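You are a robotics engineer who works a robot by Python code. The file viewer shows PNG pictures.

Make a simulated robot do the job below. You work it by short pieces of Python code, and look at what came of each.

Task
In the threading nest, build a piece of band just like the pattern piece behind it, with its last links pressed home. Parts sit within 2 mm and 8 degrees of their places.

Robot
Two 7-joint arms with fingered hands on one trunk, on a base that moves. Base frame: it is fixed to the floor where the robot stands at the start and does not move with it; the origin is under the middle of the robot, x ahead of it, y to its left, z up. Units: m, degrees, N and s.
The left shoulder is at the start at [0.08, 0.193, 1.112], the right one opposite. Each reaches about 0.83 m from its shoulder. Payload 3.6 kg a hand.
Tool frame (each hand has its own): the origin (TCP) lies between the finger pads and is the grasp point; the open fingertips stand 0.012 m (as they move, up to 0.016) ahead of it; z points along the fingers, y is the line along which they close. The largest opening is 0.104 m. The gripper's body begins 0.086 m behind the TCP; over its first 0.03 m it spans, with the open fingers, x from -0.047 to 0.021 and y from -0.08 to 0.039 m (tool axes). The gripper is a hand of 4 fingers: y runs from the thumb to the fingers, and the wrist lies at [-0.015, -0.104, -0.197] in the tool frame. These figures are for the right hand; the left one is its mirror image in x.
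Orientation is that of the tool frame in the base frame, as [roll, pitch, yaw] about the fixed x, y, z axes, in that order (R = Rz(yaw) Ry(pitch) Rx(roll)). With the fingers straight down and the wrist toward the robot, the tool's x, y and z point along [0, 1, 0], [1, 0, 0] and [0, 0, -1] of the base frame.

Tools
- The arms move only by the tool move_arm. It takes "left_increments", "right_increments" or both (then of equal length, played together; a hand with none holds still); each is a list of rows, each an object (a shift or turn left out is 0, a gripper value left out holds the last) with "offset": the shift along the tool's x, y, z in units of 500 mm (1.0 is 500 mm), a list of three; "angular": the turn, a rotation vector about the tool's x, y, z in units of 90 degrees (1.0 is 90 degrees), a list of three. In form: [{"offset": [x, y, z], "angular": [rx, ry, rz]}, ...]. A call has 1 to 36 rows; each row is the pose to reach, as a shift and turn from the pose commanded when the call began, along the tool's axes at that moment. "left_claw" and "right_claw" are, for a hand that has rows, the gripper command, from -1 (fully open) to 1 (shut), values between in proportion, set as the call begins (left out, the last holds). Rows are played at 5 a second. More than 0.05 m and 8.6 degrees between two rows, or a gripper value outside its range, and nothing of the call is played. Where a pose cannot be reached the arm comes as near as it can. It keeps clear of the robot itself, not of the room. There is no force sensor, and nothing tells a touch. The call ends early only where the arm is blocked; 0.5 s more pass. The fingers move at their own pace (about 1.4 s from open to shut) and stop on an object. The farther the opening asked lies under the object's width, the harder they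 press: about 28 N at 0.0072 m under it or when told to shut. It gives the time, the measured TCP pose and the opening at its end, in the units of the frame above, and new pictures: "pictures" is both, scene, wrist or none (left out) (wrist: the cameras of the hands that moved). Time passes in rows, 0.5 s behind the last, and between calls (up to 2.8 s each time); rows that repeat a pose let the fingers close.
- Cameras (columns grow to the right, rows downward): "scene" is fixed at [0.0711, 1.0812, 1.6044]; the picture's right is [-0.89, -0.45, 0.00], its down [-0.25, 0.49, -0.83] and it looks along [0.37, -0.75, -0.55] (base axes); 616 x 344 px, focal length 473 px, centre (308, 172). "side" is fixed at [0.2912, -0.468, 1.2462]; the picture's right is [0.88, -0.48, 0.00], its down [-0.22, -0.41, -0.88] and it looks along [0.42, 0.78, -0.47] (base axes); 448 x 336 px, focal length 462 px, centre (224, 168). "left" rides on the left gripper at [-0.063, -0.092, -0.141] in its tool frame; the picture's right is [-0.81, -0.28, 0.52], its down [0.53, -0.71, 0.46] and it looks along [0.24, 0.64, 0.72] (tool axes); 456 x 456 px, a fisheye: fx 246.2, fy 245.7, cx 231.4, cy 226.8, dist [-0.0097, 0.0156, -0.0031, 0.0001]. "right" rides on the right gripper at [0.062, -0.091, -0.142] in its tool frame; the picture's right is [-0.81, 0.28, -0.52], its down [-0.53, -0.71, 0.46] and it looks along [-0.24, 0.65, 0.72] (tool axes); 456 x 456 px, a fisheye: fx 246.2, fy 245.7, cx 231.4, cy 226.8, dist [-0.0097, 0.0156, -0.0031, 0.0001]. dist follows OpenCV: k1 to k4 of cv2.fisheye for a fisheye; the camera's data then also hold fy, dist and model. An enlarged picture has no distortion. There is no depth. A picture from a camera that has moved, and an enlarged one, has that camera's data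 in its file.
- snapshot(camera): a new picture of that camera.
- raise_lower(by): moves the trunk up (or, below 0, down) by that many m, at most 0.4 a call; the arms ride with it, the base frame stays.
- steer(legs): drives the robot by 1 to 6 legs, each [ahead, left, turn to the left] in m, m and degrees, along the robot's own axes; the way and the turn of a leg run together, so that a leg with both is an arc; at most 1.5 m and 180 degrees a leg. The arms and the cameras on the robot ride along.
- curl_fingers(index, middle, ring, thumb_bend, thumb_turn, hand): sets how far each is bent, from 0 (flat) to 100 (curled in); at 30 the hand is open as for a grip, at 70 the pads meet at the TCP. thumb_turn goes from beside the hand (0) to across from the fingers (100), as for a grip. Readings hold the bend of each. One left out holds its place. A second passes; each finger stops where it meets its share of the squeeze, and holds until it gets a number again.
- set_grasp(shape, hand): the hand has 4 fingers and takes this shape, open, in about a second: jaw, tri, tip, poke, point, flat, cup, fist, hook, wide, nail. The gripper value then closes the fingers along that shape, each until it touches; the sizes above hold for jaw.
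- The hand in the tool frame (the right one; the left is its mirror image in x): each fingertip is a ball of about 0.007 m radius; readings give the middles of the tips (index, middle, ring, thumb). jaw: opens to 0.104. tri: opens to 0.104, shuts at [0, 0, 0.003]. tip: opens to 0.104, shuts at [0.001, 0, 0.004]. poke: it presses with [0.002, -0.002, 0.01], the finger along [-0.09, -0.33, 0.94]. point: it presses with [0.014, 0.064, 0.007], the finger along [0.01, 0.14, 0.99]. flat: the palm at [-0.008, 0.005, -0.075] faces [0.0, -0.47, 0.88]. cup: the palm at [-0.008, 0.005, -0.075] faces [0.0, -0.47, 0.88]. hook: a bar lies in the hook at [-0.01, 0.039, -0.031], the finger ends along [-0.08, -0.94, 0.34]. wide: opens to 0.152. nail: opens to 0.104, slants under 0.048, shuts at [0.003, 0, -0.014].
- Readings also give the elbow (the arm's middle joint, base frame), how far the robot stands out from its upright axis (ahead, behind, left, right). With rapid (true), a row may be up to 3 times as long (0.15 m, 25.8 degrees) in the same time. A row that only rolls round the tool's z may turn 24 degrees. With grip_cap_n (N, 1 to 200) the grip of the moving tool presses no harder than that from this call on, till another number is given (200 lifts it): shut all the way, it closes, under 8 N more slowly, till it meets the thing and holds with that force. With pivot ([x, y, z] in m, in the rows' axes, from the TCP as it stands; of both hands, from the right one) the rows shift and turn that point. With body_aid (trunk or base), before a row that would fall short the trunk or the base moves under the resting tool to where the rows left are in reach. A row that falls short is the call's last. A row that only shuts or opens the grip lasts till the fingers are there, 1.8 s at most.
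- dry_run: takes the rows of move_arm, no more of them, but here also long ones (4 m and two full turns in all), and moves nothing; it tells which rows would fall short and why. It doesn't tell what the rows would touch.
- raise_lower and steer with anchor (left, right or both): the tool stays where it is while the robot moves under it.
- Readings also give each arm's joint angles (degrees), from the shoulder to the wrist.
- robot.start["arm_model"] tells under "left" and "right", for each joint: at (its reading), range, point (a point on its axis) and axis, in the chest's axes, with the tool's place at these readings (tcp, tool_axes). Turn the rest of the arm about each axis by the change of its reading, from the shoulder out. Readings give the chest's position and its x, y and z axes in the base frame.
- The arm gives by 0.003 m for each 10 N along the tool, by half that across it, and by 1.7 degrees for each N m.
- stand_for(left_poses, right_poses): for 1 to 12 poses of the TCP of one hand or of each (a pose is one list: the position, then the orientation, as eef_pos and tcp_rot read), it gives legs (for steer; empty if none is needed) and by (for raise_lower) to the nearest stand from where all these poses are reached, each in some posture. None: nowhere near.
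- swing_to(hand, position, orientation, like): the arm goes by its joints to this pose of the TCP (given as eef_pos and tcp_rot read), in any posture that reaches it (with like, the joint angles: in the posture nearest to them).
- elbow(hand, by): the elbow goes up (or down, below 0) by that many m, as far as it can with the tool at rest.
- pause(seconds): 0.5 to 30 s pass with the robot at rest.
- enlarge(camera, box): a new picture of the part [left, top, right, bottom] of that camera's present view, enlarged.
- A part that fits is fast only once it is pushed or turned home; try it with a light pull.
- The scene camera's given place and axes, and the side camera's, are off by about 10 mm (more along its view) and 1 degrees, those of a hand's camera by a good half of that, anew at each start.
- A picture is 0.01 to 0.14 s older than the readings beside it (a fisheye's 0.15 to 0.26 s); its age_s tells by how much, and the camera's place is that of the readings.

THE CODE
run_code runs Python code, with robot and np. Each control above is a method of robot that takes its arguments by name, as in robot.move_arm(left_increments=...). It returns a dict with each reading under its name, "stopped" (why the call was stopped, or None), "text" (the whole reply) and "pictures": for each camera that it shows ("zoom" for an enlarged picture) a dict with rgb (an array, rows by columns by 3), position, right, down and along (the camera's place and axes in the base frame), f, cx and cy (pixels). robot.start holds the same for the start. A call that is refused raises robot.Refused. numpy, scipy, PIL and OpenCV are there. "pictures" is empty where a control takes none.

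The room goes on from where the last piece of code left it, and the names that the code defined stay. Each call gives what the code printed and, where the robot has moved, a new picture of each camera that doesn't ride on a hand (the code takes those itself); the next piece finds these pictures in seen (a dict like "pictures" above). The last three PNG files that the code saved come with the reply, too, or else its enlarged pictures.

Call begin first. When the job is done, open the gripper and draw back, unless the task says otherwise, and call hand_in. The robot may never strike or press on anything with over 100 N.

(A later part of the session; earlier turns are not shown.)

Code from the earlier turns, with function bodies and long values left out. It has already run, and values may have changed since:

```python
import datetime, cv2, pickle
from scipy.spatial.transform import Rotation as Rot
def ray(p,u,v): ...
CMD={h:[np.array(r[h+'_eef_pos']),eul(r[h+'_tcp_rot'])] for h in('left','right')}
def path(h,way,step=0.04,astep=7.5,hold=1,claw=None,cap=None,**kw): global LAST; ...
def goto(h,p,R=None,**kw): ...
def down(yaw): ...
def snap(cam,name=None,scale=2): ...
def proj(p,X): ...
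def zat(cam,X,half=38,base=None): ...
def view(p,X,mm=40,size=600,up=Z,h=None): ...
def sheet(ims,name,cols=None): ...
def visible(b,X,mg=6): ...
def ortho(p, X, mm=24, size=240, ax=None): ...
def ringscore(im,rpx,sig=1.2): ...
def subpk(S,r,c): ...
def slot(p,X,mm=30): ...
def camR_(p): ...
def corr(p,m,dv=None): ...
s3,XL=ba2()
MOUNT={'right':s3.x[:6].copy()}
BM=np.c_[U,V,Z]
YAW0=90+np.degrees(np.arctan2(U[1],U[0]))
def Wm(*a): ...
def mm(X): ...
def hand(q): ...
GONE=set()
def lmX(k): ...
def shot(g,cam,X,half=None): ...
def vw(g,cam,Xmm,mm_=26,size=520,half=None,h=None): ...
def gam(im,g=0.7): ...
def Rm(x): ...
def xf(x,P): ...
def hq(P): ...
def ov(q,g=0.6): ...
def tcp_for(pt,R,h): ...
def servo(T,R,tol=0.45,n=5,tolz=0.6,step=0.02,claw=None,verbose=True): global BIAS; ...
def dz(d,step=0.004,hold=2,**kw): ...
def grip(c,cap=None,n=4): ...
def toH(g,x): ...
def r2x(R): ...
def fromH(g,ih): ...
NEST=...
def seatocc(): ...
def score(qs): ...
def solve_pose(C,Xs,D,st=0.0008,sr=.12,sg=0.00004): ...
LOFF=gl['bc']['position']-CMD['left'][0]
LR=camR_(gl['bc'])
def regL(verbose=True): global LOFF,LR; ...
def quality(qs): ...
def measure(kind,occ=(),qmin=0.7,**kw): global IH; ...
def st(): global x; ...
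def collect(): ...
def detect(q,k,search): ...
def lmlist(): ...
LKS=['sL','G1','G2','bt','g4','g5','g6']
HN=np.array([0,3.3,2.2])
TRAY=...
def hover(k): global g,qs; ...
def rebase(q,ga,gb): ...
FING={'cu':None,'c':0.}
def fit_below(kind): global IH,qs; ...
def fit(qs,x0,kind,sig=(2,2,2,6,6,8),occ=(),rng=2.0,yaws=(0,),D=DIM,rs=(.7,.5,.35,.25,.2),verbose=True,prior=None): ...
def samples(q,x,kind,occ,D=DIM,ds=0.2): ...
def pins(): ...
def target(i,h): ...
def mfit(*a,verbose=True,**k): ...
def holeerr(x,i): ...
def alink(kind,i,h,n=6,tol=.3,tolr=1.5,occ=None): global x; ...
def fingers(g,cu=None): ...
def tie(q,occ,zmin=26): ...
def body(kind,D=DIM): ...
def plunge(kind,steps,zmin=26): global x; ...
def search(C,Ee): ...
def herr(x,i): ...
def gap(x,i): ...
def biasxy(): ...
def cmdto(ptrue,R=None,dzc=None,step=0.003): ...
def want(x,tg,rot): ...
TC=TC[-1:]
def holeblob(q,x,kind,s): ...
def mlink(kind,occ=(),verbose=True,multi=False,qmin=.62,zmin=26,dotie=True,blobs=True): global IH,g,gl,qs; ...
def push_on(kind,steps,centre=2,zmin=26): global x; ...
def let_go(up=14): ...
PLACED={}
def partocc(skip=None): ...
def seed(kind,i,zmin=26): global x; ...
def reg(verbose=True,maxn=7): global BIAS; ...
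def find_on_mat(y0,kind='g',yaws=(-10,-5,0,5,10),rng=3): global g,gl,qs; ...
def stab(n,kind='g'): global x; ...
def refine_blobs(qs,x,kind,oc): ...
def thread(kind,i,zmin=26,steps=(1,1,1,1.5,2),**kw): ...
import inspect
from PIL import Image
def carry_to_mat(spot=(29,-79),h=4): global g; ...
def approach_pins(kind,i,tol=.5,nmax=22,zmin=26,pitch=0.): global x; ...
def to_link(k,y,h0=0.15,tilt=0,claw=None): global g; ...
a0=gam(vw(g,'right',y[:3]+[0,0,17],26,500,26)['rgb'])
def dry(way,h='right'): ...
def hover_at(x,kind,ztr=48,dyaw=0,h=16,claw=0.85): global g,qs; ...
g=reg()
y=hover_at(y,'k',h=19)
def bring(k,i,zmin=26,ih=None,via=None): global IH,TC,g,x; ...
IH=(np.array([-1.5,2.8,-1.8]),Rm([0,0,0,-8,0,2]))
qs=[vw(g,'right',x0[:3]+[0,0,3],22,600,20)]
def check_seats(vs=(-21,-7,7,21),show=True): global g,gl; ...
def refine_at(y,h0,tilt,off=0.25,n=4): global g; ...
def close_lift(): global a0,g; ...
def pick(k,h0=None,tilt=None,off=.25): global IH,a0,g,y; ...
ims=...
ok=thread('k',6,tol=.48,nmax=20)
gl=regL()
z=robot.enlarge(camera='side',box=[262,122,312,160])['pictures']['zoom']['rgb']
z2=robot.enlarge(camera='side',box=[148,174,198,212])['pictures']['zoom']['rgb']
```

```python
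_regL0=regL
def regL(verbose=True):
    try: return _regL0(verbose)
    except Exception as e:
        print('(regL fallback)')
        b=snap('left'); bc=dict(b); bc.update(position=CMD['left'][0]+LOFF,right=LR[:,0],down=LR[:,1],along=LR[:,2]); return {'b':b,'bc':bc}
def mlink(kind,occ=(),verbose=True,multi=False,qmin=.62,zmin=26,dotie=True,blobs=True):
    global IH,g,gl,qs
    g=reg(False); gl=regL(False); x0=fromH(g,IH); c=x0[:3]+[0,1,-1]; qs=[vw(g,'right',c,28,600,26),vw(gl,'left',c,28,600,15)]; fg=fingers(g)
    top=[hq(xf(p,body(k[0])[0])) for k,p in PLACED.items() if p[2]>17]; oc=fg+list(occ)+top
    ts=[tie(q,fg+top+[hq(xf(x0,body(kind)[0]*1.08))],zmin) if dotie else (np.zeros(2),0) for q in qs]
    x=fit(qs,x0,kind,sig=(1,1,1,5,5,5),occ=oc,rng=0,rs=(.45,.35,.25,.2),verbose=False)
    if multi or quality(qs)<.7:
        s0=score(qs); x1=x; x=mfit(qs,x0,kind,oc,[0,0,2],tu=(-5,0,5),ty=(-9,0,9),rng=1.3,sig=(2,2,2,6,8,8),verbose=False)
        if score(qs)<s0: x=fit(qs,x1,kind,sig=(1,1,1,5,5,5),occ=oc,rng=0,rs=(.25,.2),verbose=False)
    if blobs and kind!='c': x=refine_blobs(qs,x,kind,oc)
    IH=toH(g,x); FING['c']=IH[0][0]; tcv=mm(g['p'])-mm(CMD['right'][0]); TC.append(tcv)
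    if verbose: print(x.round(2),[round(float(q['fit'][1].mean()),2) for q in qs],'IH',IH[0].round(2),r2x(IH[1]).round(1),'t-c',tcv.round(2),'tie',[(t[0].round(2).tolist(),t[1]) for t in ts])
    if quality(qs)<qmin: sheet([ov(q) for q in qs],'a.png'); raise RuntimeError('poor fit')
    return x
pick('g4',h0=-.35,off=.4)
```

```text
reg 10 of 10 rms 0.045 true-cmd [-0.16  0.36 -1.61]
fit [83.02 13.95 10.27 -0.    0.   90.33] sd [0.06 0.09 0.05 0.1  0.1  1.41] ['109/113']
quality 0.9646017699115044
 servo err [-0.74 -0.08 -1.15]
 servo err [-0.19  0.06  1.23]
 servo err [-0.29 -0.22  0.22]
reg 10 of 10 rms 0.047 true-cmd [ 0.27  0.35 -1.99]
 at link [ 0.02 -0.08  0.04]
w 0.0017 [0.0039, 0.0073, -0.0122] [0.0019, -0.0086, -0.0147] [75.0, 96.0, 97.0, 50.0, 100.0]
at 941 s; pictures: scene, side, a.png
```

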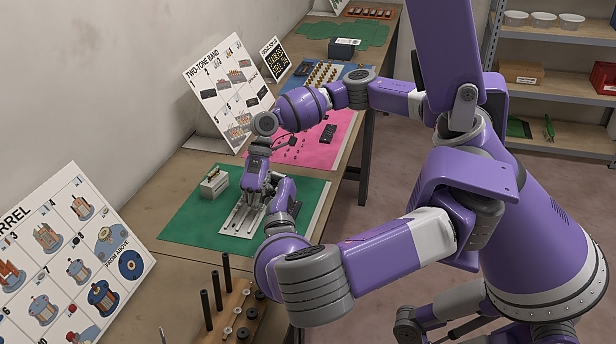

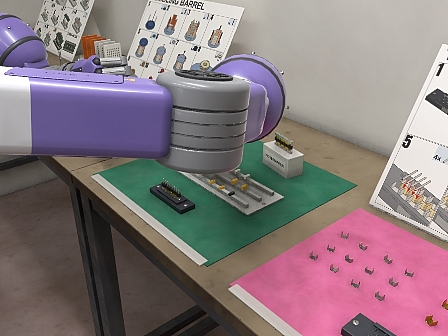

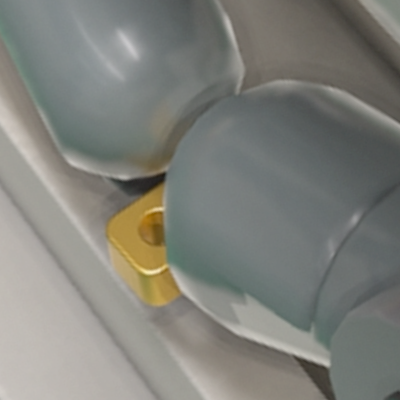

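```python
bring('g4',1,ih=(np.array([-1.2,3.2,1.3]),Rm([0,0,0,-8,1,3]))); seed('g',1); sheet([ov(q) for q in qs],'a.png')
```

```text
[  0.98 -13.77  41.3   -8.89 -12.45  -3.6 ] [0.97, 0.88] IH [0.18 3.46 0.16] [-16.1 -11.8  -0.2] t-c [-1.5  -0.35 -1.54] tie [([0.06, -0.04], 112), ([-0.0, 0.18], 228)]
[  1.53 -14.76  39.75  -1.76   1.04   0.81] [1.0, 0.93] IH [ 0.3   3.22 -0.3 ] [-17.9 -11.   -0.1] t-c [-0.2 -0.9 -1.7] tie [([0.05, -0.07], 68), ([-0.03, 0.19], 289)]
[ -0.7  -13.46  38.9   -0.35  -0.63   0.82] [1.0, 0.92] IH [ 0.14  3.26 -0.02] [-18.3 -11.6  -0.1] t-c [-0.97 -0.59 -2.15] tie [([0.01, -0.02], 51), ([-0.02, 0.21], 354)]
[  0.88 -13.87  38.07   0.02  -0.17   0.26] [1.0, 0.89] IH [0.06 3.29 0.22] [-18.3 -11.7  -0.1] t-c [ 0.13 -0.66 -1.8 ] tie [([-0.05, 0.03], 48), ([-0.01, 0.24], 370)]
at 955 s; pictures: scene, side, a.png
```

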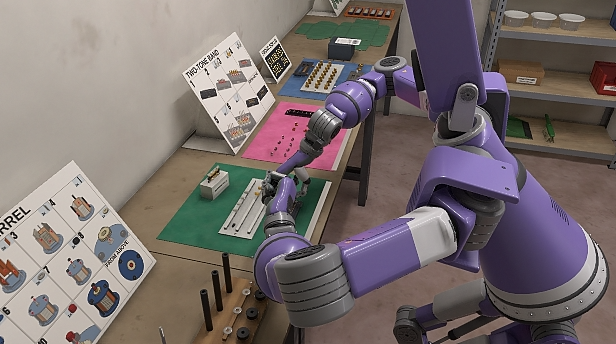

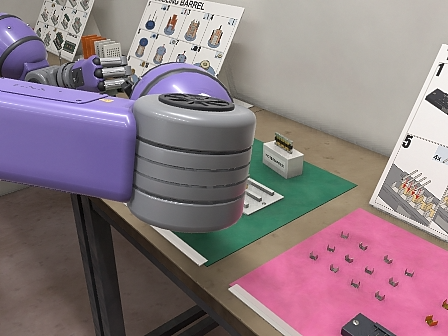

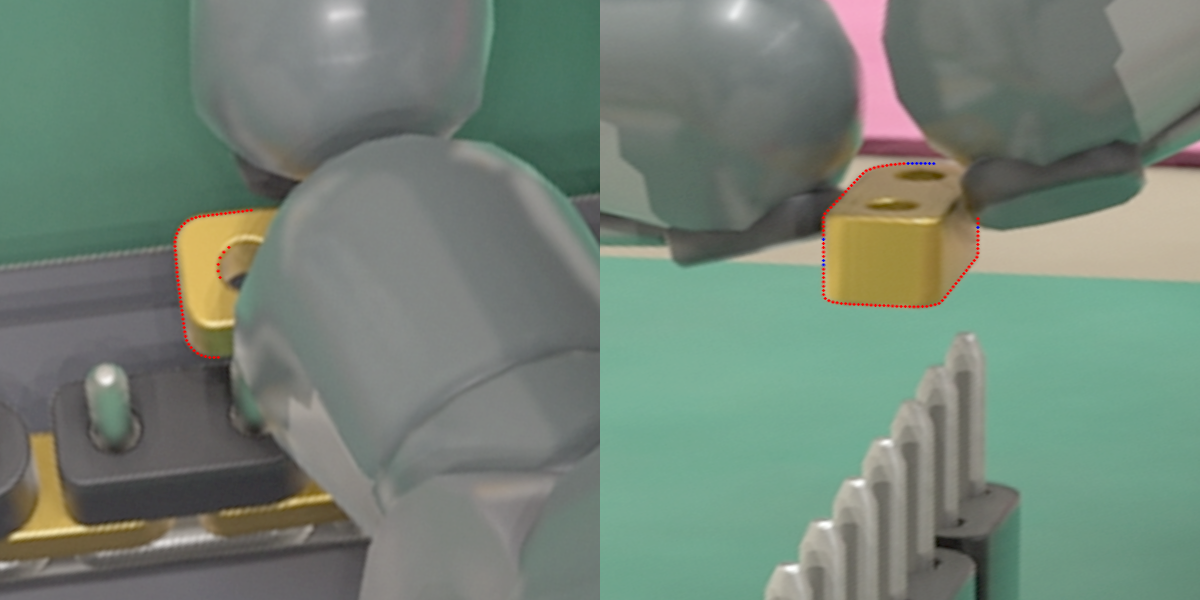

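```python
ok=thread('g',1,tol=.52,nmax=16,steps=(1,1,1,1.5,1.5)); print(ok)
```

```text
[  0.79 -13.9   35.79  -0.24  -0.15  -0.03] q 0.89 IH [0.  3.3 0.3] [-19. -12.  -0.] t-c [ 0.29 -0.69 -1.65] err 0.95 gap 2.85 [  4.2   7.3 -14.    3.9  -9.3 -15.2]
[  0.73 -13.85  35.69  -0.25  -0.11  -0.04] q 0.89 IH [0.  3.3 0.3] [-19. -12.  -0.] t-c [ 0.31 -0.73 -1.59] err 0.89 gap 2.75 [  4.2   7.3 -14.    3.9  -9.3 -15.2]
[  0.7  -13.86  35.6   -0.12  -0.34   0.99] q 0.99 IH [0.1 3.3 0.2] [-18. -12.   0.] t-c [ 0.51 -0.71 -1.69] err 0.89 gap 2.67 [  4.2   7.3 -14.    3.9  -9.3 -15.2]
[ -0.56 -13.21  35.68  -0.14  -0.1    1.44] q 0.97 IH [0.1 3.3 0. ] [-18. -12.  -0.] t-c [-0.6  -0.12 -1.44] err 0.87 gap 2.74 [  4.2   7.3 -14.    3.9  -9.3 -15.2]
[  0.4  -14.39  35.75  -0.33   0.12  -0.04] q 0.90 IH [0.  3.3 0.2] [-19. -11.  -1.] t-c [-0.06 -0.76 -1.65] err 0.90 gap 2.81 [  4.2   7.3 -14.    3.9  -9.3 -15.2]
[  0.17 -13.58  35.64  -0.21  -0.45   0.1 ] q 0.99 IH [0.2 3.3 0.1] [-19. -12.   0.] t-c [-0.13 -0.6  -1.53] err 0.47 gap 2.71 [  4.2   7.3 -14.    3.9  -9.3 -15.2]
[  0.13 -13.5   34.66  -0.39  -0.12  -0.4 ] q 0.89 IH [0.1 3.3 0.2] [-19. -12.  -0.] t-c [-0.1  -0.44 -1.6 ] err 0.53 gap 1.71 [  4.2   7.3 -14.    3.9  -9.3 -15.2]
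[  0.15 -13.51  33.6   -0.36   0.07  -0.38] q 0.91 IH [0.1 3.2 0.1] [-19. -12.  -0.] t-c [-0.13 -0.5  -1.62] err 0.54 gap 0.65 [  4.2   7.3 -14.    3.9  -9.3 -15.2]
READY err 0.54 gap 0.65
[  0.2  -13.52  32.6   -0.21  -0.27   0.07] [1.0, 0.98] IH [ 0.23  3.29 -0.04] [-18.6 -11.9   0.2] t-c [-0.08 -0.63 -1.46] tie [([0.07, -0.03], 50), ([-0.01, 0.2], 399)]
[  0.18 -13.52  31.61  -0.12  -0.59  -0.39] [1.0, 0.88] IH [0.03 3.31 0.36] [-18.4 -12.1  -0.3] t-c [ 0.07 -0.39 -1.85] tie [([-0.08, 0.03], 50), ([-0.01, 0.2], 391)]
[  0.24 -13.71  30.43  -0.15  -0.9   -0.4 ] [1.0, 0.89] IH [0.07 3.12 0.29] [-18.4 -12.4  -0.2] t-c [ 0.11 -0.42 -1.9 ] tie [([-0.26, -0.01], 50), ([-0.05, 0.17], 385)]
[  0.27 -13.73  29.09   0.11  -2.16  -0.23] [0.98, 0.89] IH [0.17 3.13 0.22] [-18.2 -13.8   0.2] t-c [ 0.06 -0.47 -1.67] tie [([-0.22, -0.04], 51), ([0.04, 0.21], 370)]
[  0.23 -13.72  27.45  -0.32  -0.53  -0.22] [1.0, 0.91] IH [0.06 3.06 0.27] [-18.6 -12.1  -0.1] t-c [ 0.12 -0.38 -1.84] tie [([-0.3, -0.03], 51), ([-0.02, 0.12], 385)]
True
at 964 s; pictures: scene, side, a.png
```

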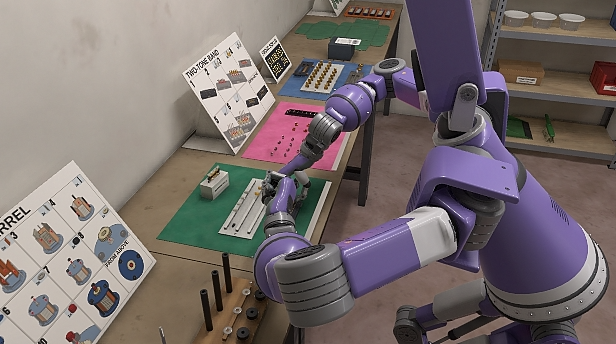

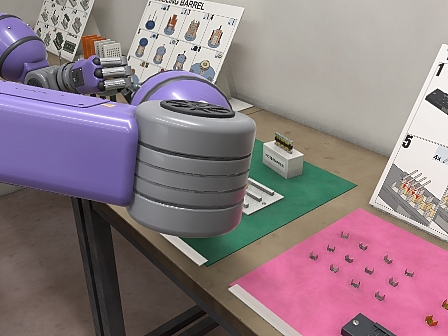

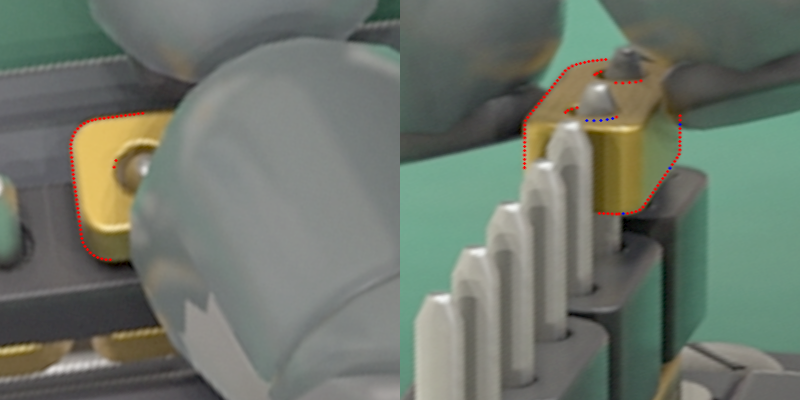

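```python
let_go(); PLACED['g4']=np.array([-.1,-13.8,24.6,0,0,0]); check_seats()
CAP=1.3
def close_lift():
    global g,a0
    grip(1.0,CAP,16); dz(3,step=0.002); dz(7,step=0.003); g=reg(False); a0=gam(vw(g,'right',y[:3]+[0,0,12],26,400,26)['rgb']); sheet([a0],'a.png')
pick('g5',h0=-.25,off=.4)
```

```text
w 0.0054 [0.0038, 0.0099, -0.0138] [0.0026, -0.0115, -0.0153] [75.0, 93.0, 95.0, 50.0, 100.0]
w 0.0073 [0.0035, 0.0108, -0.0138] [0.0029, -0.012, -0.0147] [74.0, 93.0, 95.0, 50.0, 100.0]
(regL fallback)
fit [ -0.26 -20.58   8.27  -0.19   0.13  -0.9 ] sd [0.19 0.16 0.09 0.41 0.47 0.73] ['79/83', '39/68']
fit [-0.2  -6.67  8.28 -0.02  0.04  0.59] sd [0.18 0.15 0.09 0.38 0.46 0.76] ['71/73', '48/74']
fit [-0.35  7.17  8.31 -0.03  0.07 -0.31] sd [0.17 0.14 0.1  0.37 0.44 0.51] ['82/85', '68/92']
fit [-0.28 21.28  8.61  0.05 -0.25 -0.17] sd [0.1  0.08 0.14 0.22 0.29 0.46] ['91/99', '130/159']
spacing [7.   6.84 7.   6.84 7.   7.07 7.  ] u [-0.26 -0.15 -0.14 -0.22 -0.34 -0.3  -0.4  -0.38] z [32.97 32.95 32.97 32.97 33.   33.   33.3  33.31]
reg 6 of 7 rms 0.046 true-cmd [-0.39  0.09 -1.94]
fit [ 82.8  -14.1   10.27  -0.     0.    90.57] sd [0.06 0.1  0.05 0.1  0.1  1.53] ['110/111']
quality 0.990990990990991
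 servo err [-0.86  0.1  -0.63]
 servo err [0.39 0.15 0.24]
reg 5 of 7 rms 0.082 true-cmd [-0.21 -0.25 -1.7 ]
 at link [ 0.48  0.23 -0.21]
w 0.002 [0.0045, 0.0071, -0.0146] [0.0022, -0.0104, -0.0153] [75.0, 94.0, 96.0, 50.0, 100.0]
at 982 s; pictures: scene, side, b.png, a.png
```

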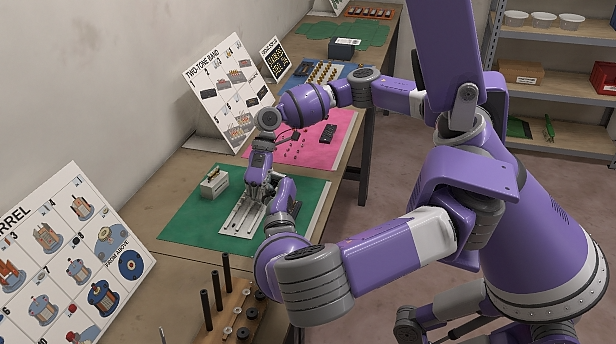

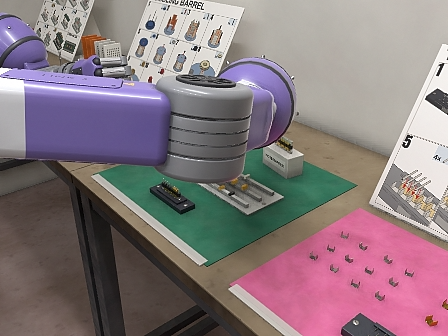

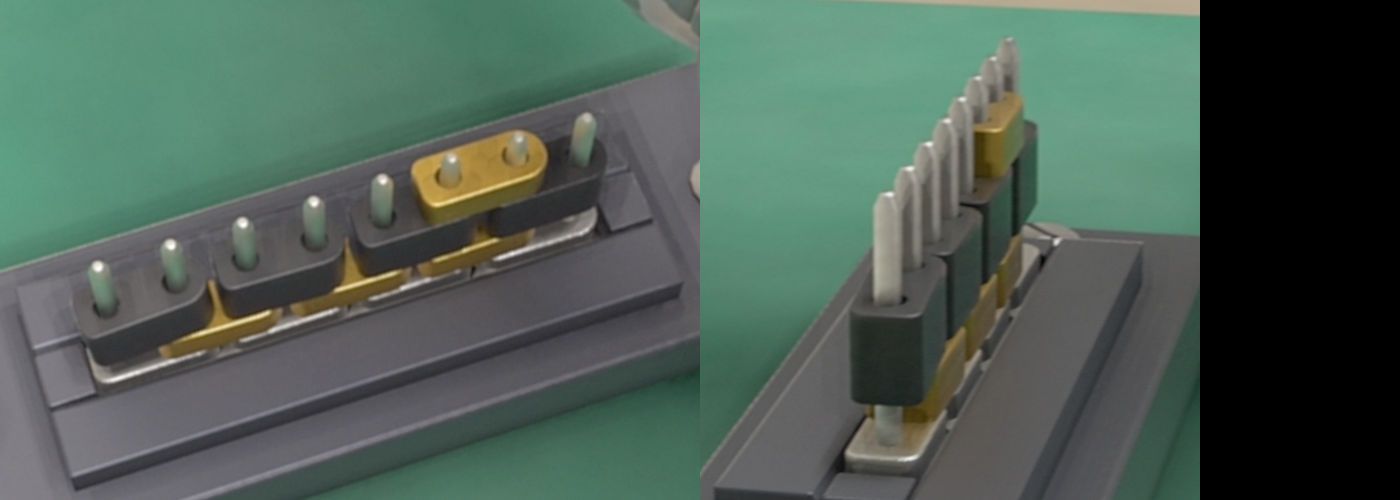

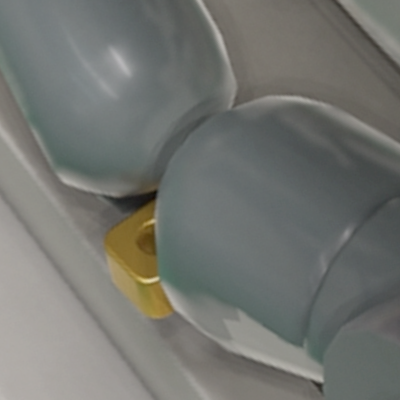

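```python
c=mm(CMD['right'][0]); IH=(np.array([-1.,3.,1.]),Rm([0,0,0,-10,0,3])); FING.update(cu=8.25,c=-1)
tg=target(3,10); R=BM@(Rm(tg)@IH[1].T)@BM.T@down(YAW0); T=tcp_for(tg[:3],R,IH[0])+[1.2,0,1]
path('right',[(Wm(c[0],c[1],32),None),(Wm(43,c[1],32),None),(Wm(42,c[1],34),R),(Wm(38,T[1],T[2]),R)],step=0.008,astep=3.5,hold=2)
b=snap('left'); bc=dict(b); bc.update(position=CMD['left'][0]+LOFF); Mr=camR_(corr(b,MOUNT['left'])); print('rot diff',np.degrees(Rot.from_matrix(Mr@LR.T).as_rotvec()).round(2)); Mr=Rot.from_matrix([Mr,LR]).mean().as_matrix(); bc.update(right=Mr[:,0],down=Mr[:,1],along=Mr[:,2])
ks=[k for k in LKS if k not in GONE and proj(bc,lmX(k))[0][0]<452]; print(ks)
sheet([gam(view(zat('left',lmX(k),18,bc),lmX(k),24,260)['rgb']) for k in ks],'a.png')
try: gl=_regL0()
except Exception as e: print(e)
```

```text
rot diff [-0.22  0.08 -0.09]
['sL', 'G1', 'G2', 'bt', 'g6']
regL 9 of 9 rms 0.043 cam [-48.57 243.18  98.48]
at 990 s; pictures: scene, side, a.png
```

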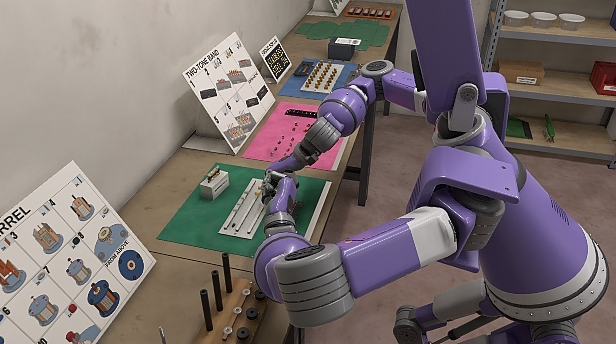

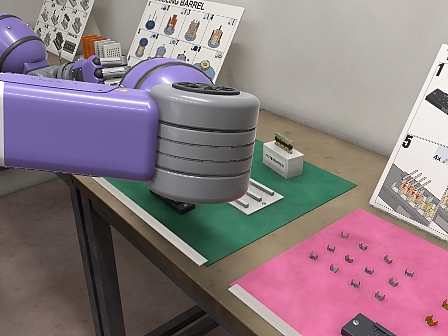

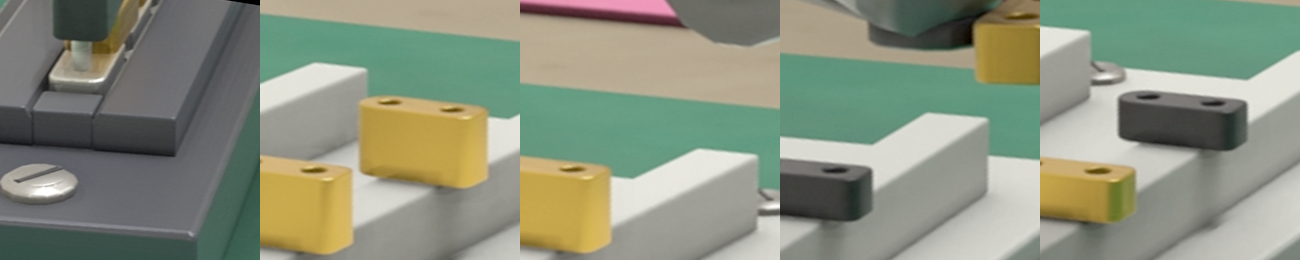

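```python
src=inspect.getsource(_regL0).replace('def regL','def _regL0').replace('.75*len(obs)','.55*len(obs)'); exec(src)
check_seats(show=False)
goto('right',Wm(T),R,step=.008,hold=2); x=mlink('g',seatocc(),multi=True); TC=TC[-1:]; seed('g',3); sheet([ov(q) for q in qs],'a.png')
```

```text
fit [ -0.23 -20.76   8.    -0.1    0.42  -0.93] sd [0.18 0.18 0.14 0.41 0.48 0.72] ['70/72', '47/63']
fit [-0.1  -6.74  8.27 -0.    0.08  0.47] sd [0.17 0.16 0.09 0.39 0.45 0.58] ['62/62', '52/73']
fit [-0.23  7.14  8.28  0.    0.01 -0.31] sd [0.14 0.14 0.08 0.36 0.39 0.45] ['70/71', '72/89']
fit [-0.21 21.17  8.27  0.06 -0.07 -0.22] sd [0.08 0.12 0.08 0.32 0.22 0.41] ['72/77', '137/156']
spacing [7.   6.97 7.   6.88 7.   7.   7.  ] u [-0.11  0.   -0.04 -0.1  -0.24 -0.21 -0.25 -0.23] z [32.7  32.68 32.95 32.95 32.97 32.97 32.96 32.96]
[-0.53  0.35 42.41 -0.59  1.66  3.74] [1.0, 0.88] IH [-1.26  2.93  0.9 ] [-10.7   1.6   5.2] t-c [-1.19  0.13 -1.49] tie [([0.0, 0.07], 100), ([0.03, 0.11], 307)]
[ 0.18  0.29 40.4  -0.48 -0.25  1.38] [0.96, 0.99] IH [-1.26  2.94  0.98] [-11.1   1.3   5.7] t-c [-1.17  0.55 -1.63] tie [([-0.0, 0.09], 99), ([-0.0, 0.15], 372)]
[-0.99  0.11 38.21 -0.13 -0.03  1.11] [0.96, 0.99] IH [-1.13  2.86  0.63] [-11.1   1.3   5.5] t-c [-1.8  -0.05 -2.16] tie [([0.02, -0.0], 82), ([0.03, 0.12], 399)]
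[ 0.18  0.21 38.21 -0.08 -0.02  1.13] [0.98, 0.98] IH [-1.27  2.93  0.88] [-11.1   1.3   5.5] t-c [-0.9   0.18 -1.66] tie [([0.01, 0.04], 78), ([0.02, 0.15], 430)]
at 994 s; pictures: scene, side, a.png
```

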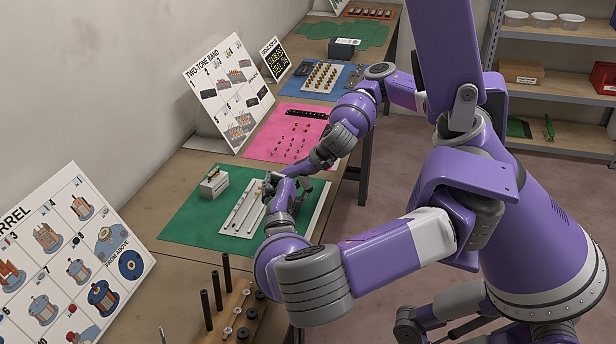

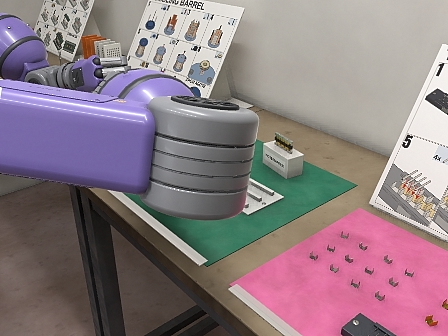

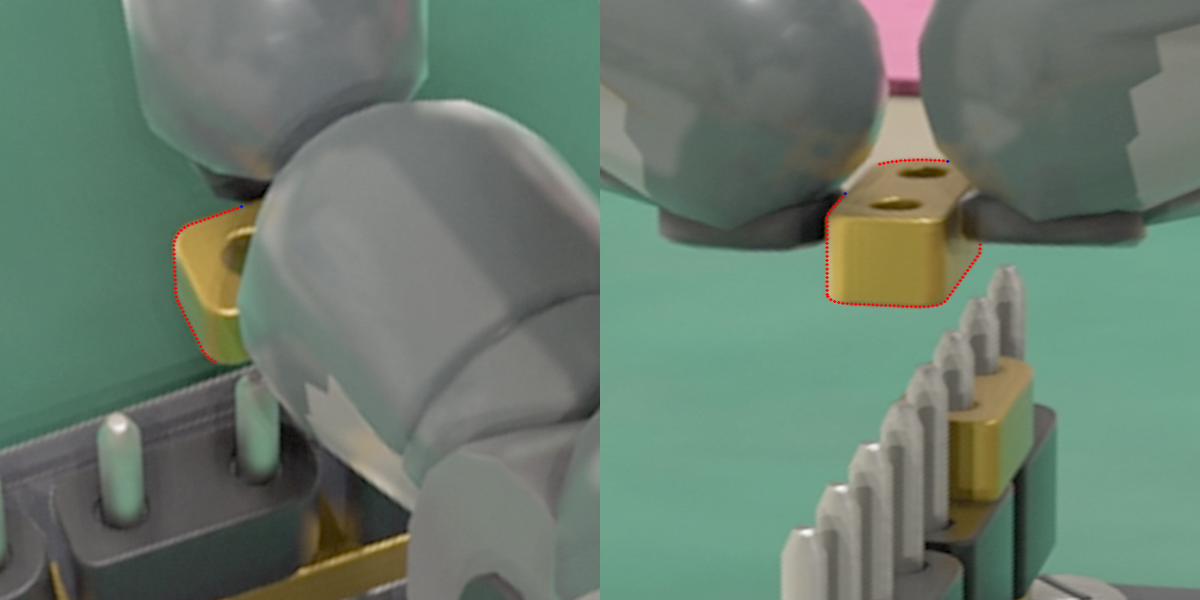

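```python
ok=thread('g',3,tol=.48,nmax=18,steps=(1,1,1,1.5,1.5)); print(ok)
```

```text
[ 0.26  0.26 37.31 -0.07  0.05  1.2 ] q 0.98 IH [-1.2  2.9  0.8] [-11.   1.   6.] t-c [-1.27  0.25 -1.49] err 0.45 gap 4.33 [  3.3   7.  -13.3   2.2 -10.4 -15.3]
[ 0.33  0.24 36.31 -0.17 -0.18  1.41] q 0.98 IH [-1.2  2.9  0.8] [-11.   1.   6.] t-c [-1.25  0.24 -1.54] err 0.52 gap 3.33 [  3.3   7.  -13.3   2.2 -10.4 -15.3]
[ 0.18  0.27 35.32 -0.18 -0.07  1.33] q 0.98 IH [-1.3  2.9  0.9] [-11.   1.   5.] t-c [-0.63  0.29 -2.04] err 0.37 gap 2.34 [  3.3   7.  -13.3   2.2 -10.4 -15.3]
[ 0.26  0.14 34.38 -0.15 -0.    1.7 ] q 0.98 IH [-1.3  2.9  0.9] [-11.   1.   6.] t-c [-1.15  0.13 -2.01] err 0.47 gap 1.40 [  3.3   7.  -13.3   2.2 -10.4 -15.3]
[ 0.27  0.19 33.33 -0.21  0.1   1.65] q 0.94 IH [-1.3  2.9  0.9] [-11.   1.   5.] t-c [-1.17  0.26 -2.08] err 0.47 gap 0.35 [  3.3   7.  -13.3   2.2 -10.4 -15.3]
READY err 0.47 gap 0.35
[ 0.3   0.16 32.17 -0.12  0.35  1.88] [0.98, 0.86] IH [-1.07  2.89  0.53] [-11.2   1.6   5.7] t-c [-1.36  0.2  -1.83] tie [([0.08, -0.01], 67), ([-0.03, 0.13], 294)]
[ 0.06  0.26 32.31 -0.48  0.95  0.03] [0.98, 0.94] IH [-1.46  2.96  1.07] [-11.6   2.3   3.8] t-c [-1.03  0.34 -1.22] tie [([-0.01, 0.06], 67), ([0.05, 0.26], 282)]
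[ 0.05  0.35 30.37 -0.18 -0.24  1.41] [1.0, 0.96] IH [-1.22  2.92  0.81] [-11.2   1.1   5.3] t-c [-1.29  0.43 -1.9 ] tie [([0.01, 0.02], 67), ([0.04, 0.14], 260)]
[ 0.16  0.16 28.83 -0.24 -0.1   1.41] [1.0, 0.9] IH [-1.18  2.85  0.46] [-11.3   1.2   5.3] t-c [-1.23  0.26 -1.59] tie [([0.02, -0.12], 80), ([-0.03, 0.06], 240)]
[-0.08  0.23 27.59 -0.95  1.22  0.03] [1.0, 0.9] IH [-1.31  2.88  0.73] [-12.1   2.5   3.8] t-c [-1.34  0.33 -1.61] tie [([0.03, -0.02], 94), ([-0.0, 0.14], 280)]
True
at 1001 s; pictures: scene, side, a.png
```

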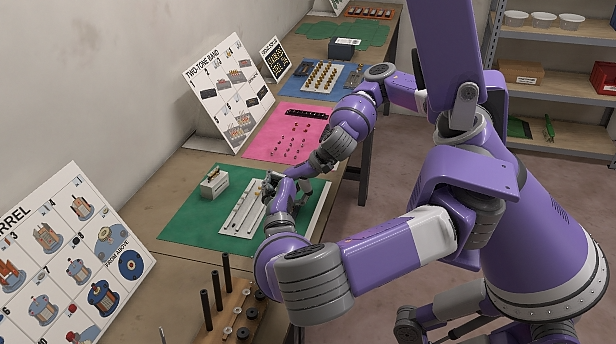

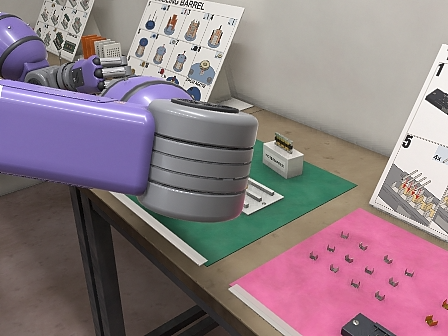

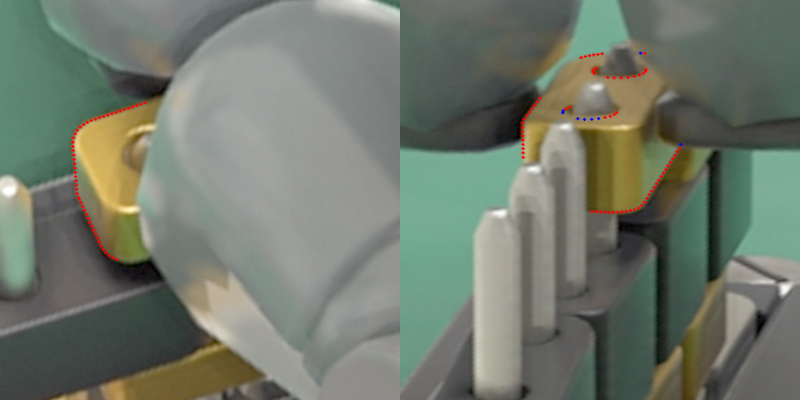

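```python
let_go(); PLACED['g5']=np.array([-.1,.2,24.6,0,0,0]); check_seats(); GONE.add('g6')
pick('g6',h0=-.25,off=.4)
```

```text
w 0.0056 [0.0038, 0.0096, -0.0134] [0.0024, -0.0112, -0.015] [74.0, 94.0, 96.0, 50.0, 100.0]
w 0.0077 [0.0031, 0.0112, -0.0131] [0.0024, -0.0112, -0.015] [74.0, 93.0, 95.0, 50.0, 100.0]
fit [ -0.07 -21.26   7.76  -0.16   0.35  -0.95] sd [0.22 0.15 0.12 0.38 0.54 0.83] ['74/79', '55/61']
fit [ 0.07 -7.04  7.84  0.01  0.12  0.42] sd [0.21 0.16 0.11 0.37 0.52 0.97] ['34/52', '52/53']
fit [-0.12  6.92  7.9  -0.02  0.22  0.63] sd [0.21 0.15 0.11 0.38 0.57 0.84] ['44/66', '59/67']
fit [-0.16 20.9   8.18  0.1   0.01 -0.03] sd [0.08 0.1  0.11 0.27 0.21 0.43] ['83/94', '132/151']
spacing [7.   7.15 7.   6.98 7.   6.93 7.  ] u [ 0.02  0.14  0.15  0.1   0.02 -0.06 -0.16 -0.15] z [32.46 32.44 32.53 32.53 32.59 32.58 32.86 32.87]
Traceback (most recent call last):
  File "code172", line 2, in <module>
    pick('g6',h0=-.25,off=.4)
    ~~~~^^^^^^^^^^^^^^^^^^^^^
  File "code160", line 5, in pick
    FING['cu']=None; y=hover(k); print('quality',quality(qs))
                       ~~~~~^^^
  File "code81", line 13, in hover
    g=reg(); qs=[vw(g,'right',x[:3]+[0,0,3],30,560,28)]
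  File "code114", line 18, in reg
    if not ok: raise RuntimeError('right registration doubtful %s %d'%(ks,len(obs)))
               ^^^^^^^^^^^^^^^^^^^^^^^^^^^^^^^^^^^^^^^^^^^^^^^^^^^^^^^^^^^^^^^^^^^^^
RuntimeError: right registration doubtful ['sL', 'sR', 'tR'] 3
at 1009 s; pictures: scene, side, b.png
```

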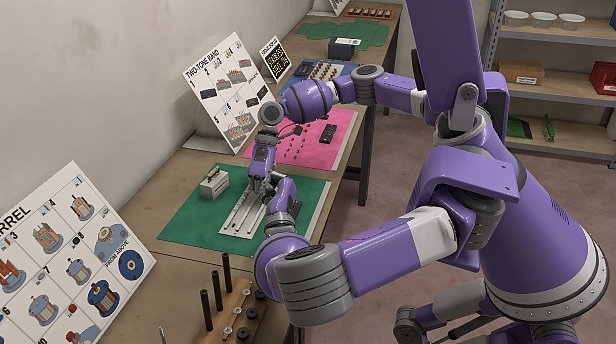

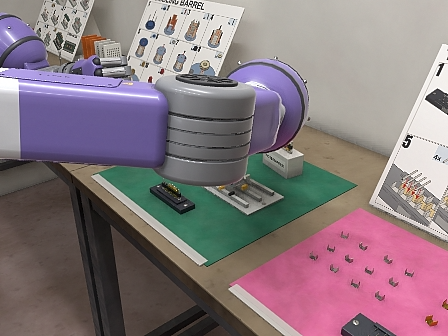

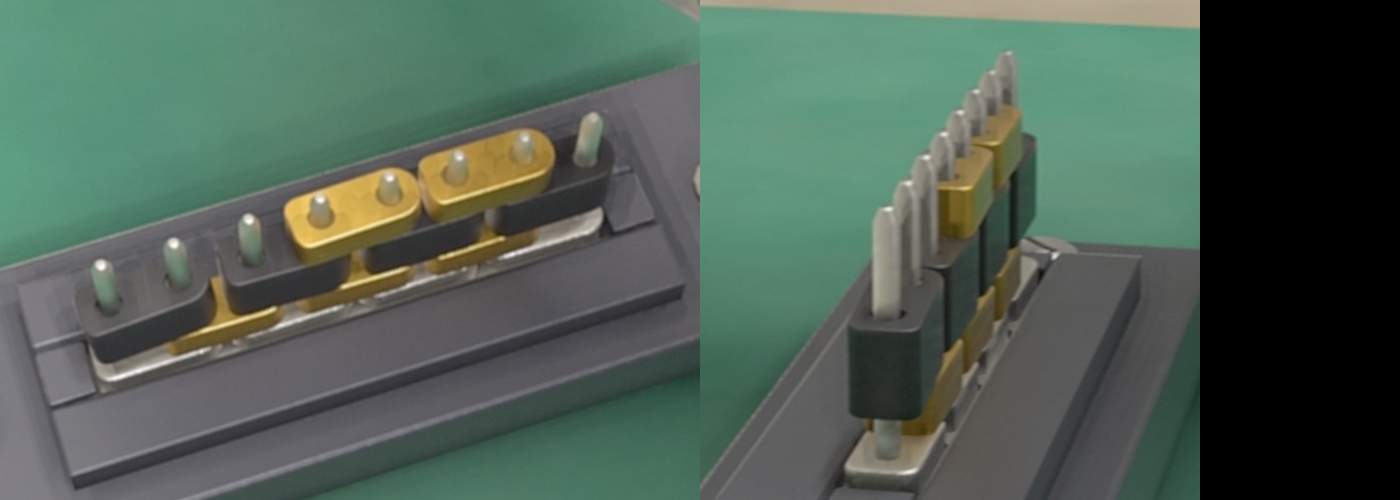

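```python
b=snap('right'); bc=corr(b,MOUNT['right']); im=cv2.resize(b['rgb'],None,fx=2,fy=2,interpolation=cv2.INTER_CUBIC)
for k in ['sL','sR','tL','tR','G1','G2','bt','bl','g6']:
    p=proj(bc,lmX(k))[0][0]; print(k,p.round(0),visible(bc,lmX(k),8)); cv2.circle(im,(int(p[0]*2),int(p[1]*2)),8,(255,0,0),1)
Image.fromarray(gam(im)).save('a.png'); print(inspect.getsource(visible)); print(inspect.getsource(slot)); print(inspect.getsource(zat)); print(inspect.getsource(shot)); print(NEST if len(str(NEST))<200 else len(NEST))
```

```text
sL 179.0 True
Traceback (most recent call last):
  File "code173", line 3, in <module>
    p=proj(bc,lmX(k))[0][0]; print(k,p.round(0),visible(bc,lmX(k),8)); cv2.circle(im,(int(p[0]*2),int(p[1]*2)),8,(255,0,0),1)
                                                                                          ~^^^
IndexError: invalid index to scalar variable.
at 1009 s; pictures: none, as the robot has not moved
```

```python
for k in ['sL','sR','tL','tR','G1','G2','bt','bl','g6']:
    p=proj(bc,lmX(k))[0]; print(k,p.round(0),visible(bc,lmX(k),8)); cv2.circle(im,(int(p[0]*2),int(p[1]*2)),8,(255,0,0),1)
Image.fromarray(gam(im)).save('a.png')
```

```text
sL [179. 151.] True
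sR [127. 213.] True
tL [281. 179.] False
tR [222. 387.] True
G1 [261. 289.] False
G2 [253. 321.] False
bt [214. 303.] False
bl [289. 199.] False
g6 [226. 270.] False
at 1009 s; pictures: a.png
```

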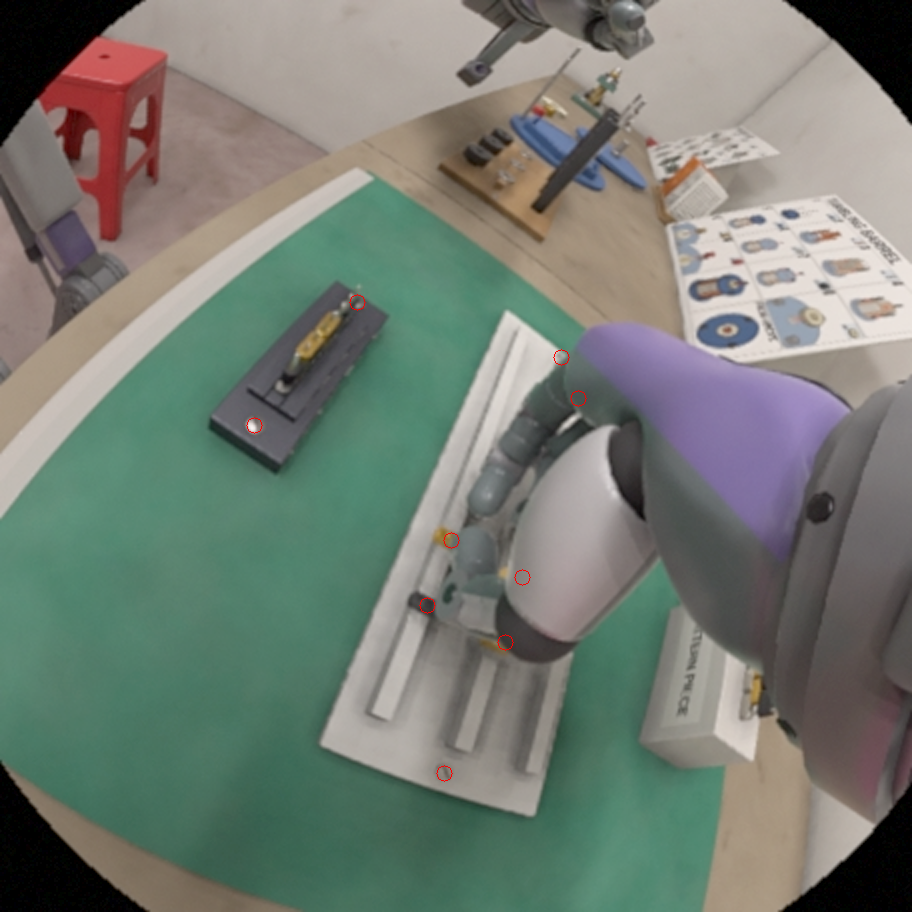

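```python
_detect0=detect
def hole1(p,X,search=2.5,mm_=14,rad=1.3):
    size=int(mm_*10); im,f=ortho(p,X,mm_,size,None); S=ringscore(im,rad*10); c0=size//2; n=int(search*10)
    sub=S[c0-n:c0+n+1,c0-n:c0+n+1]; r,c=np.unravel_index(sub.argmax(),sub.shape); x_,y_=subpk(S,r+c0-n,c+c0-n); return f(x_,y_)
def detect(q,k,search):
    if len(k)==3 and k in XL: return [(XL[k],ray(q,*proj(q,hole1(q,XL[k],min(search,2.5)))[0])[1])]
    return _detect0(q,k,search)
_visible0=visible; EXTRA=[]; SKIP=set()
def visible(b,X,mg=6):
    if any(np.linalg.norm(X-XL[k])<1e-6 for k in EXTRA): return True
    return _visible0(b,X,mg)
def lmlist(): return EXTRA+[k for k in('sL','sR','tL','G2','G1','bl','tR','bt','g6') if k not in GONE and k not in SKIP]
EXTRA[:]=['g6b','btb']; SKIP={'sL'}
g=reg(); qs=[vw(g,'right',TRAY['g6'][:3]+[0,0,3],30,560,28)]
y=fit(qs,TRAY['g6'],'g',sig=(1,1,.05,.1,.1,3),occ=fingers(g),rng=1.0,rs=(.5,.35,.25,.2)); sheet([ov(qs[0]),gam(vw(g,'right',mm(XL['btb']),30,560,28)['rgb'])],'a.png')
```

```text
reg 3 of 4 rms 0.012 true-cmd [ 0.17  0.89 -3.3 ]
fit [ 83.03 -41.96  10.27  -0.     0.    90.37] sd [0.06 0.1  0.05 0.1  0.1  1.53] ['108/110']
at 1009 s; pictures: a.png
```

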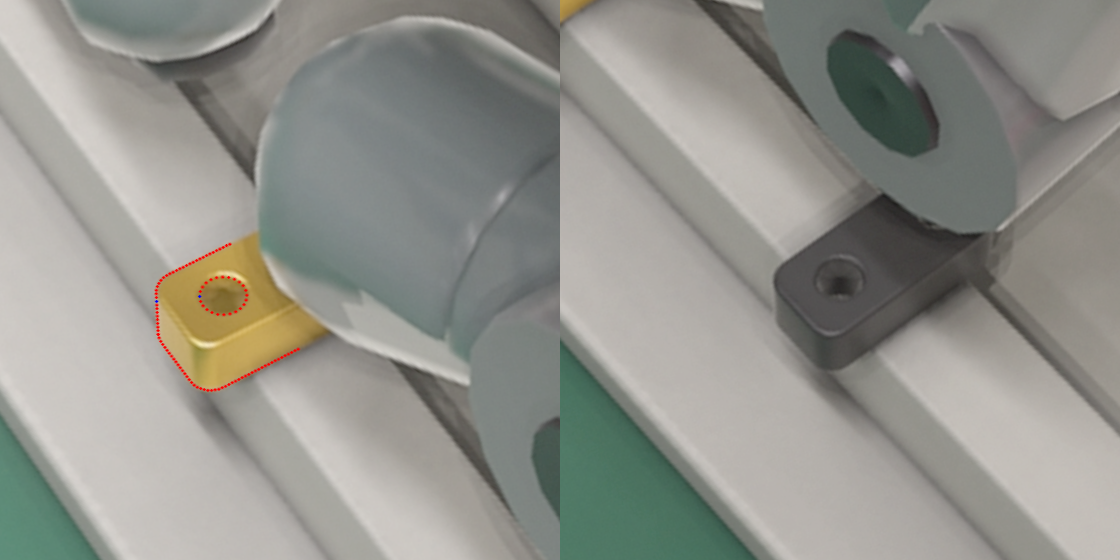

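```python
ims=[]
for k in ['sR','tR']:
    q=shot(g,'right',XL[k]); P,vis=slot(q,XL[k],20); print(k,(mm(P)-mm(XL[k])).round(2)); ims.append(cv2.resize(vis,None,fx=3,fy=3))
for k in ['g6b','btb']:
    q=shot(g,'right',XL[k]); P=hole1(q,XL[k]); print(k,(mm(P)-mm(XL[k])).round(2))
for X in [(68,-130,2.4),(162,-130,2.4),(17,-52,8),(-17,-52,8),(83,-112,10.27)]: ims.append(gam(vw(g,'right',X,24,300,24)['rgb']))
sheet(ims,'a.png'); print((mm(hand(corr(g['b'],MOUNT['right']))[0])-mm(CMD['right'][0])).round(2), (mm(g['p'])-mm(CMD['right'][0])).round(2), np.degrees(Rot.from_matrix(BM.T@g['R']@CMD['right'][1].T@BM).as_rotvec()).round(2))
```

```text
sR [ 0.02 -0.01  0.  ]
tR [-0.03 -0.02  0.  ]
g6b [-0.03  0.02  0.  ]
btb [-1.79  1.45  0.  ]
[ 0.5   1.48 -3.26] [ 0.17  0.89 -3.3 ] [-0.15 -0.01  0.13]
at 1009 s; pictures: none, as the robot has not moved
```

```python
EXTRA[:]=['g6b']; y=np.array([83.,-42.05,10.27,0,0,90.2]); R=down(YAW0+90.2); g=reg(); g=reg(); g=reg()
g=servo(tcp_for(y[:3]+[0,0,4],R,HN+[0,.4,0]),R,tol=.5,n=4,tolz=.7,step=0.005)
dz(tcp_for(y[:3]+[0,0,-.25],R,HN)[2]-mm(g['p'])[2],step=0.002)
try: g=reg(); print((tcp_for(y[:3]+[0,0,-.25],R,HN+[0,.4,0])-mm(g['p'])).round(2))
except Exception as e: print(e)
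qs=[vw(g,'right',y[:3]+[0,0,3],30,560,28)]; y2=fit(qs,y,'g',sig=(1,1,.05,.1,.1,3),occ=fingers(g),rng=1.0,rs=(.5,.35,.25,.2)); sheet([ov(qs[0])],'a.png')
```

```text
reg 3 of 3 rms 0.007 true-cmd [ 0.16  0.89 -3.28]
reg 3 of 3 rms 0.011 true-cmd [ 0.18  0.88 -3.29]
reg 3 of 3 rms 0.008 true-cmd [ 0.17  0.89 -3.3 ]
 servo err [ 0.17 -0.35 -0.65]
reg 3 of 3 rms 0.050 true-cmd [-0.39  0.55 -2.17]
[ 0.49  0.29 -0.37]
fit [ 82.75 -42.1   10.27   0.     0.    90.62] sd [0.05 0.06 0.05 0.1  0.1  0.78] ['116/119']
at 1011 s; pictures: scene, side, a.png
```

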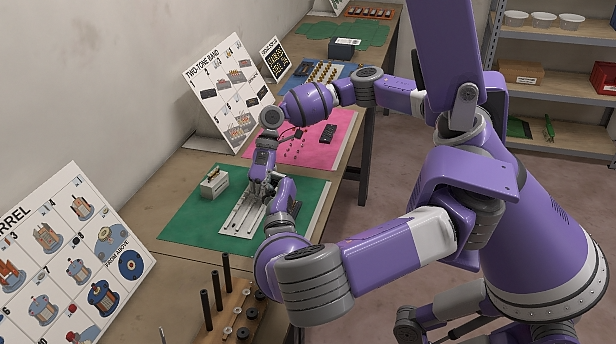

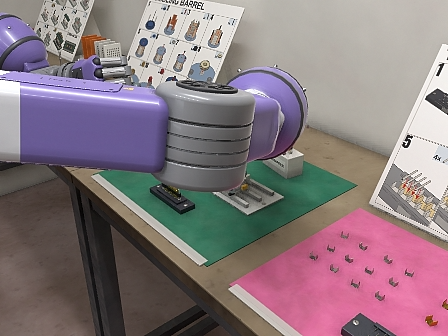

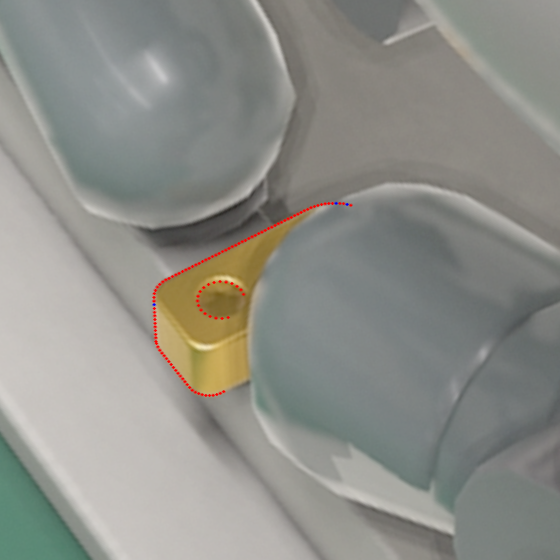

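```python
grip(1.0,CAP,16); dz(3,step=0.002); dz(7,step=0.003); EXTRA[:]=[]; SKIP=set()
c=mm(CMD['right'][0]); IH=(np.array([-1.2,3.,.8]),Rm([0,0,0,-11,1,4])); FING.update(cu=8.25,c=-1.2)
tg=target(5,10); R=BM@(Rm(tg)@IH[1].T)@BM.T@down(YAW0); T=tcp_for(tg[:3],R,IH[0])+[1.2,0,1.6]
path('right',[(Wm(c[0],c[1],32),None),(Wm(43,c[1],32),None),(Wm(42,-30,36),R),(Wm(38,T[1],T[2]),R)],step=0.008,astep=3.5,hold=2)
BIAS=np.array([-1,.3,-1.6]); check_seats(show=False)
goto('right',Wm(T),R,step=.008,hold=2); x=mlink('g',seatocc(),multi=True,zmin=29); TC=TC[-1:]; seed('g',5,zmin=29); sheet([ov(q) for q in qs],'a.png')
```

```text
w 0.0021 [0.0038, 0.0064, -0.0143] [0.002, -0.0105, -0.0154] [75.0, 94.0, 96.0, 50.0, 100.0]
fit [ -0.18 -21.19   7.98  -0.25   0.39  -0.93] sd [0.23 0.28 0.16 0.68 0.59 0.62] ['74/76', '58/66']
fit [ 0.09 -7.35  7.91  0.01  0.17  0.09] sd [0.21 0.18 0.16 0.39 0.51 0.75] ['48/49', '49/55']
fit [-0.06  6.67  8.28  0.04  0.09  0.26] sd [0.18 0.16 0.08 0.39 0.45 0.57] ['64/65', '60/74']
fit [-0.23 20.98  8.3   0.02  0.02 -0.08] sd [0.08 0.12 0.09 0.32 0.23 0.41] ['79/81', '133/153']
spacing [7.   6.73 7.   7.01 7.   7.31 7.  ] u [-0.07  0.05  0.17  0.16 -0.01 -0.04 -0.22 -0.21] z [32.68 32.65 32.6  32.6  32.97 32.97 32.99 32.99]
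[-0.22 13.83 42.86  5.04 -1.72  1.16] [0.62, 0.93] IH [-1.48  2.91  0.8 ] [-5.9 -0.3  4.2] t-c [-1.01  0.01 -1.58] tie [([0.0, -0.04], 60), ([-0.0, 0.06], 340)]
[ 0.37 14.67 40.4  -0.01 -0.21  2.65] [0.98, 0.99] IH [-1.19  2.97  0.91] [-6.  -0.7  5.6] t-c [-1.14  1.16 -1.78] tie [([0.02, -0.04], 52), ([-0.04, 0.08], 336)]
[-0.34 14.33 38.54  1.65  1.37  1.64] [0.96, 0.77] IH [-1.33  2.98  0.91] [-4.3  0.7  5.5] t-c [-0.81  0.75 -2.32] tie [([-0.03, 0.03], 49), ([0.03, 0.06], 292)]
[-0.7  13.61 38.16 -2.43 -0.11 -0.51] [0.92, 0.92] IH [-1.33  2.84  0.65] [-6.8  0.6  3.7] t-c [-1.55  0.55 -1.34] tie [([-0.01, -0.08], 57), ([0.02, 0.04], 273)]
at 1030 s; pictures: scene, side, a.png
```

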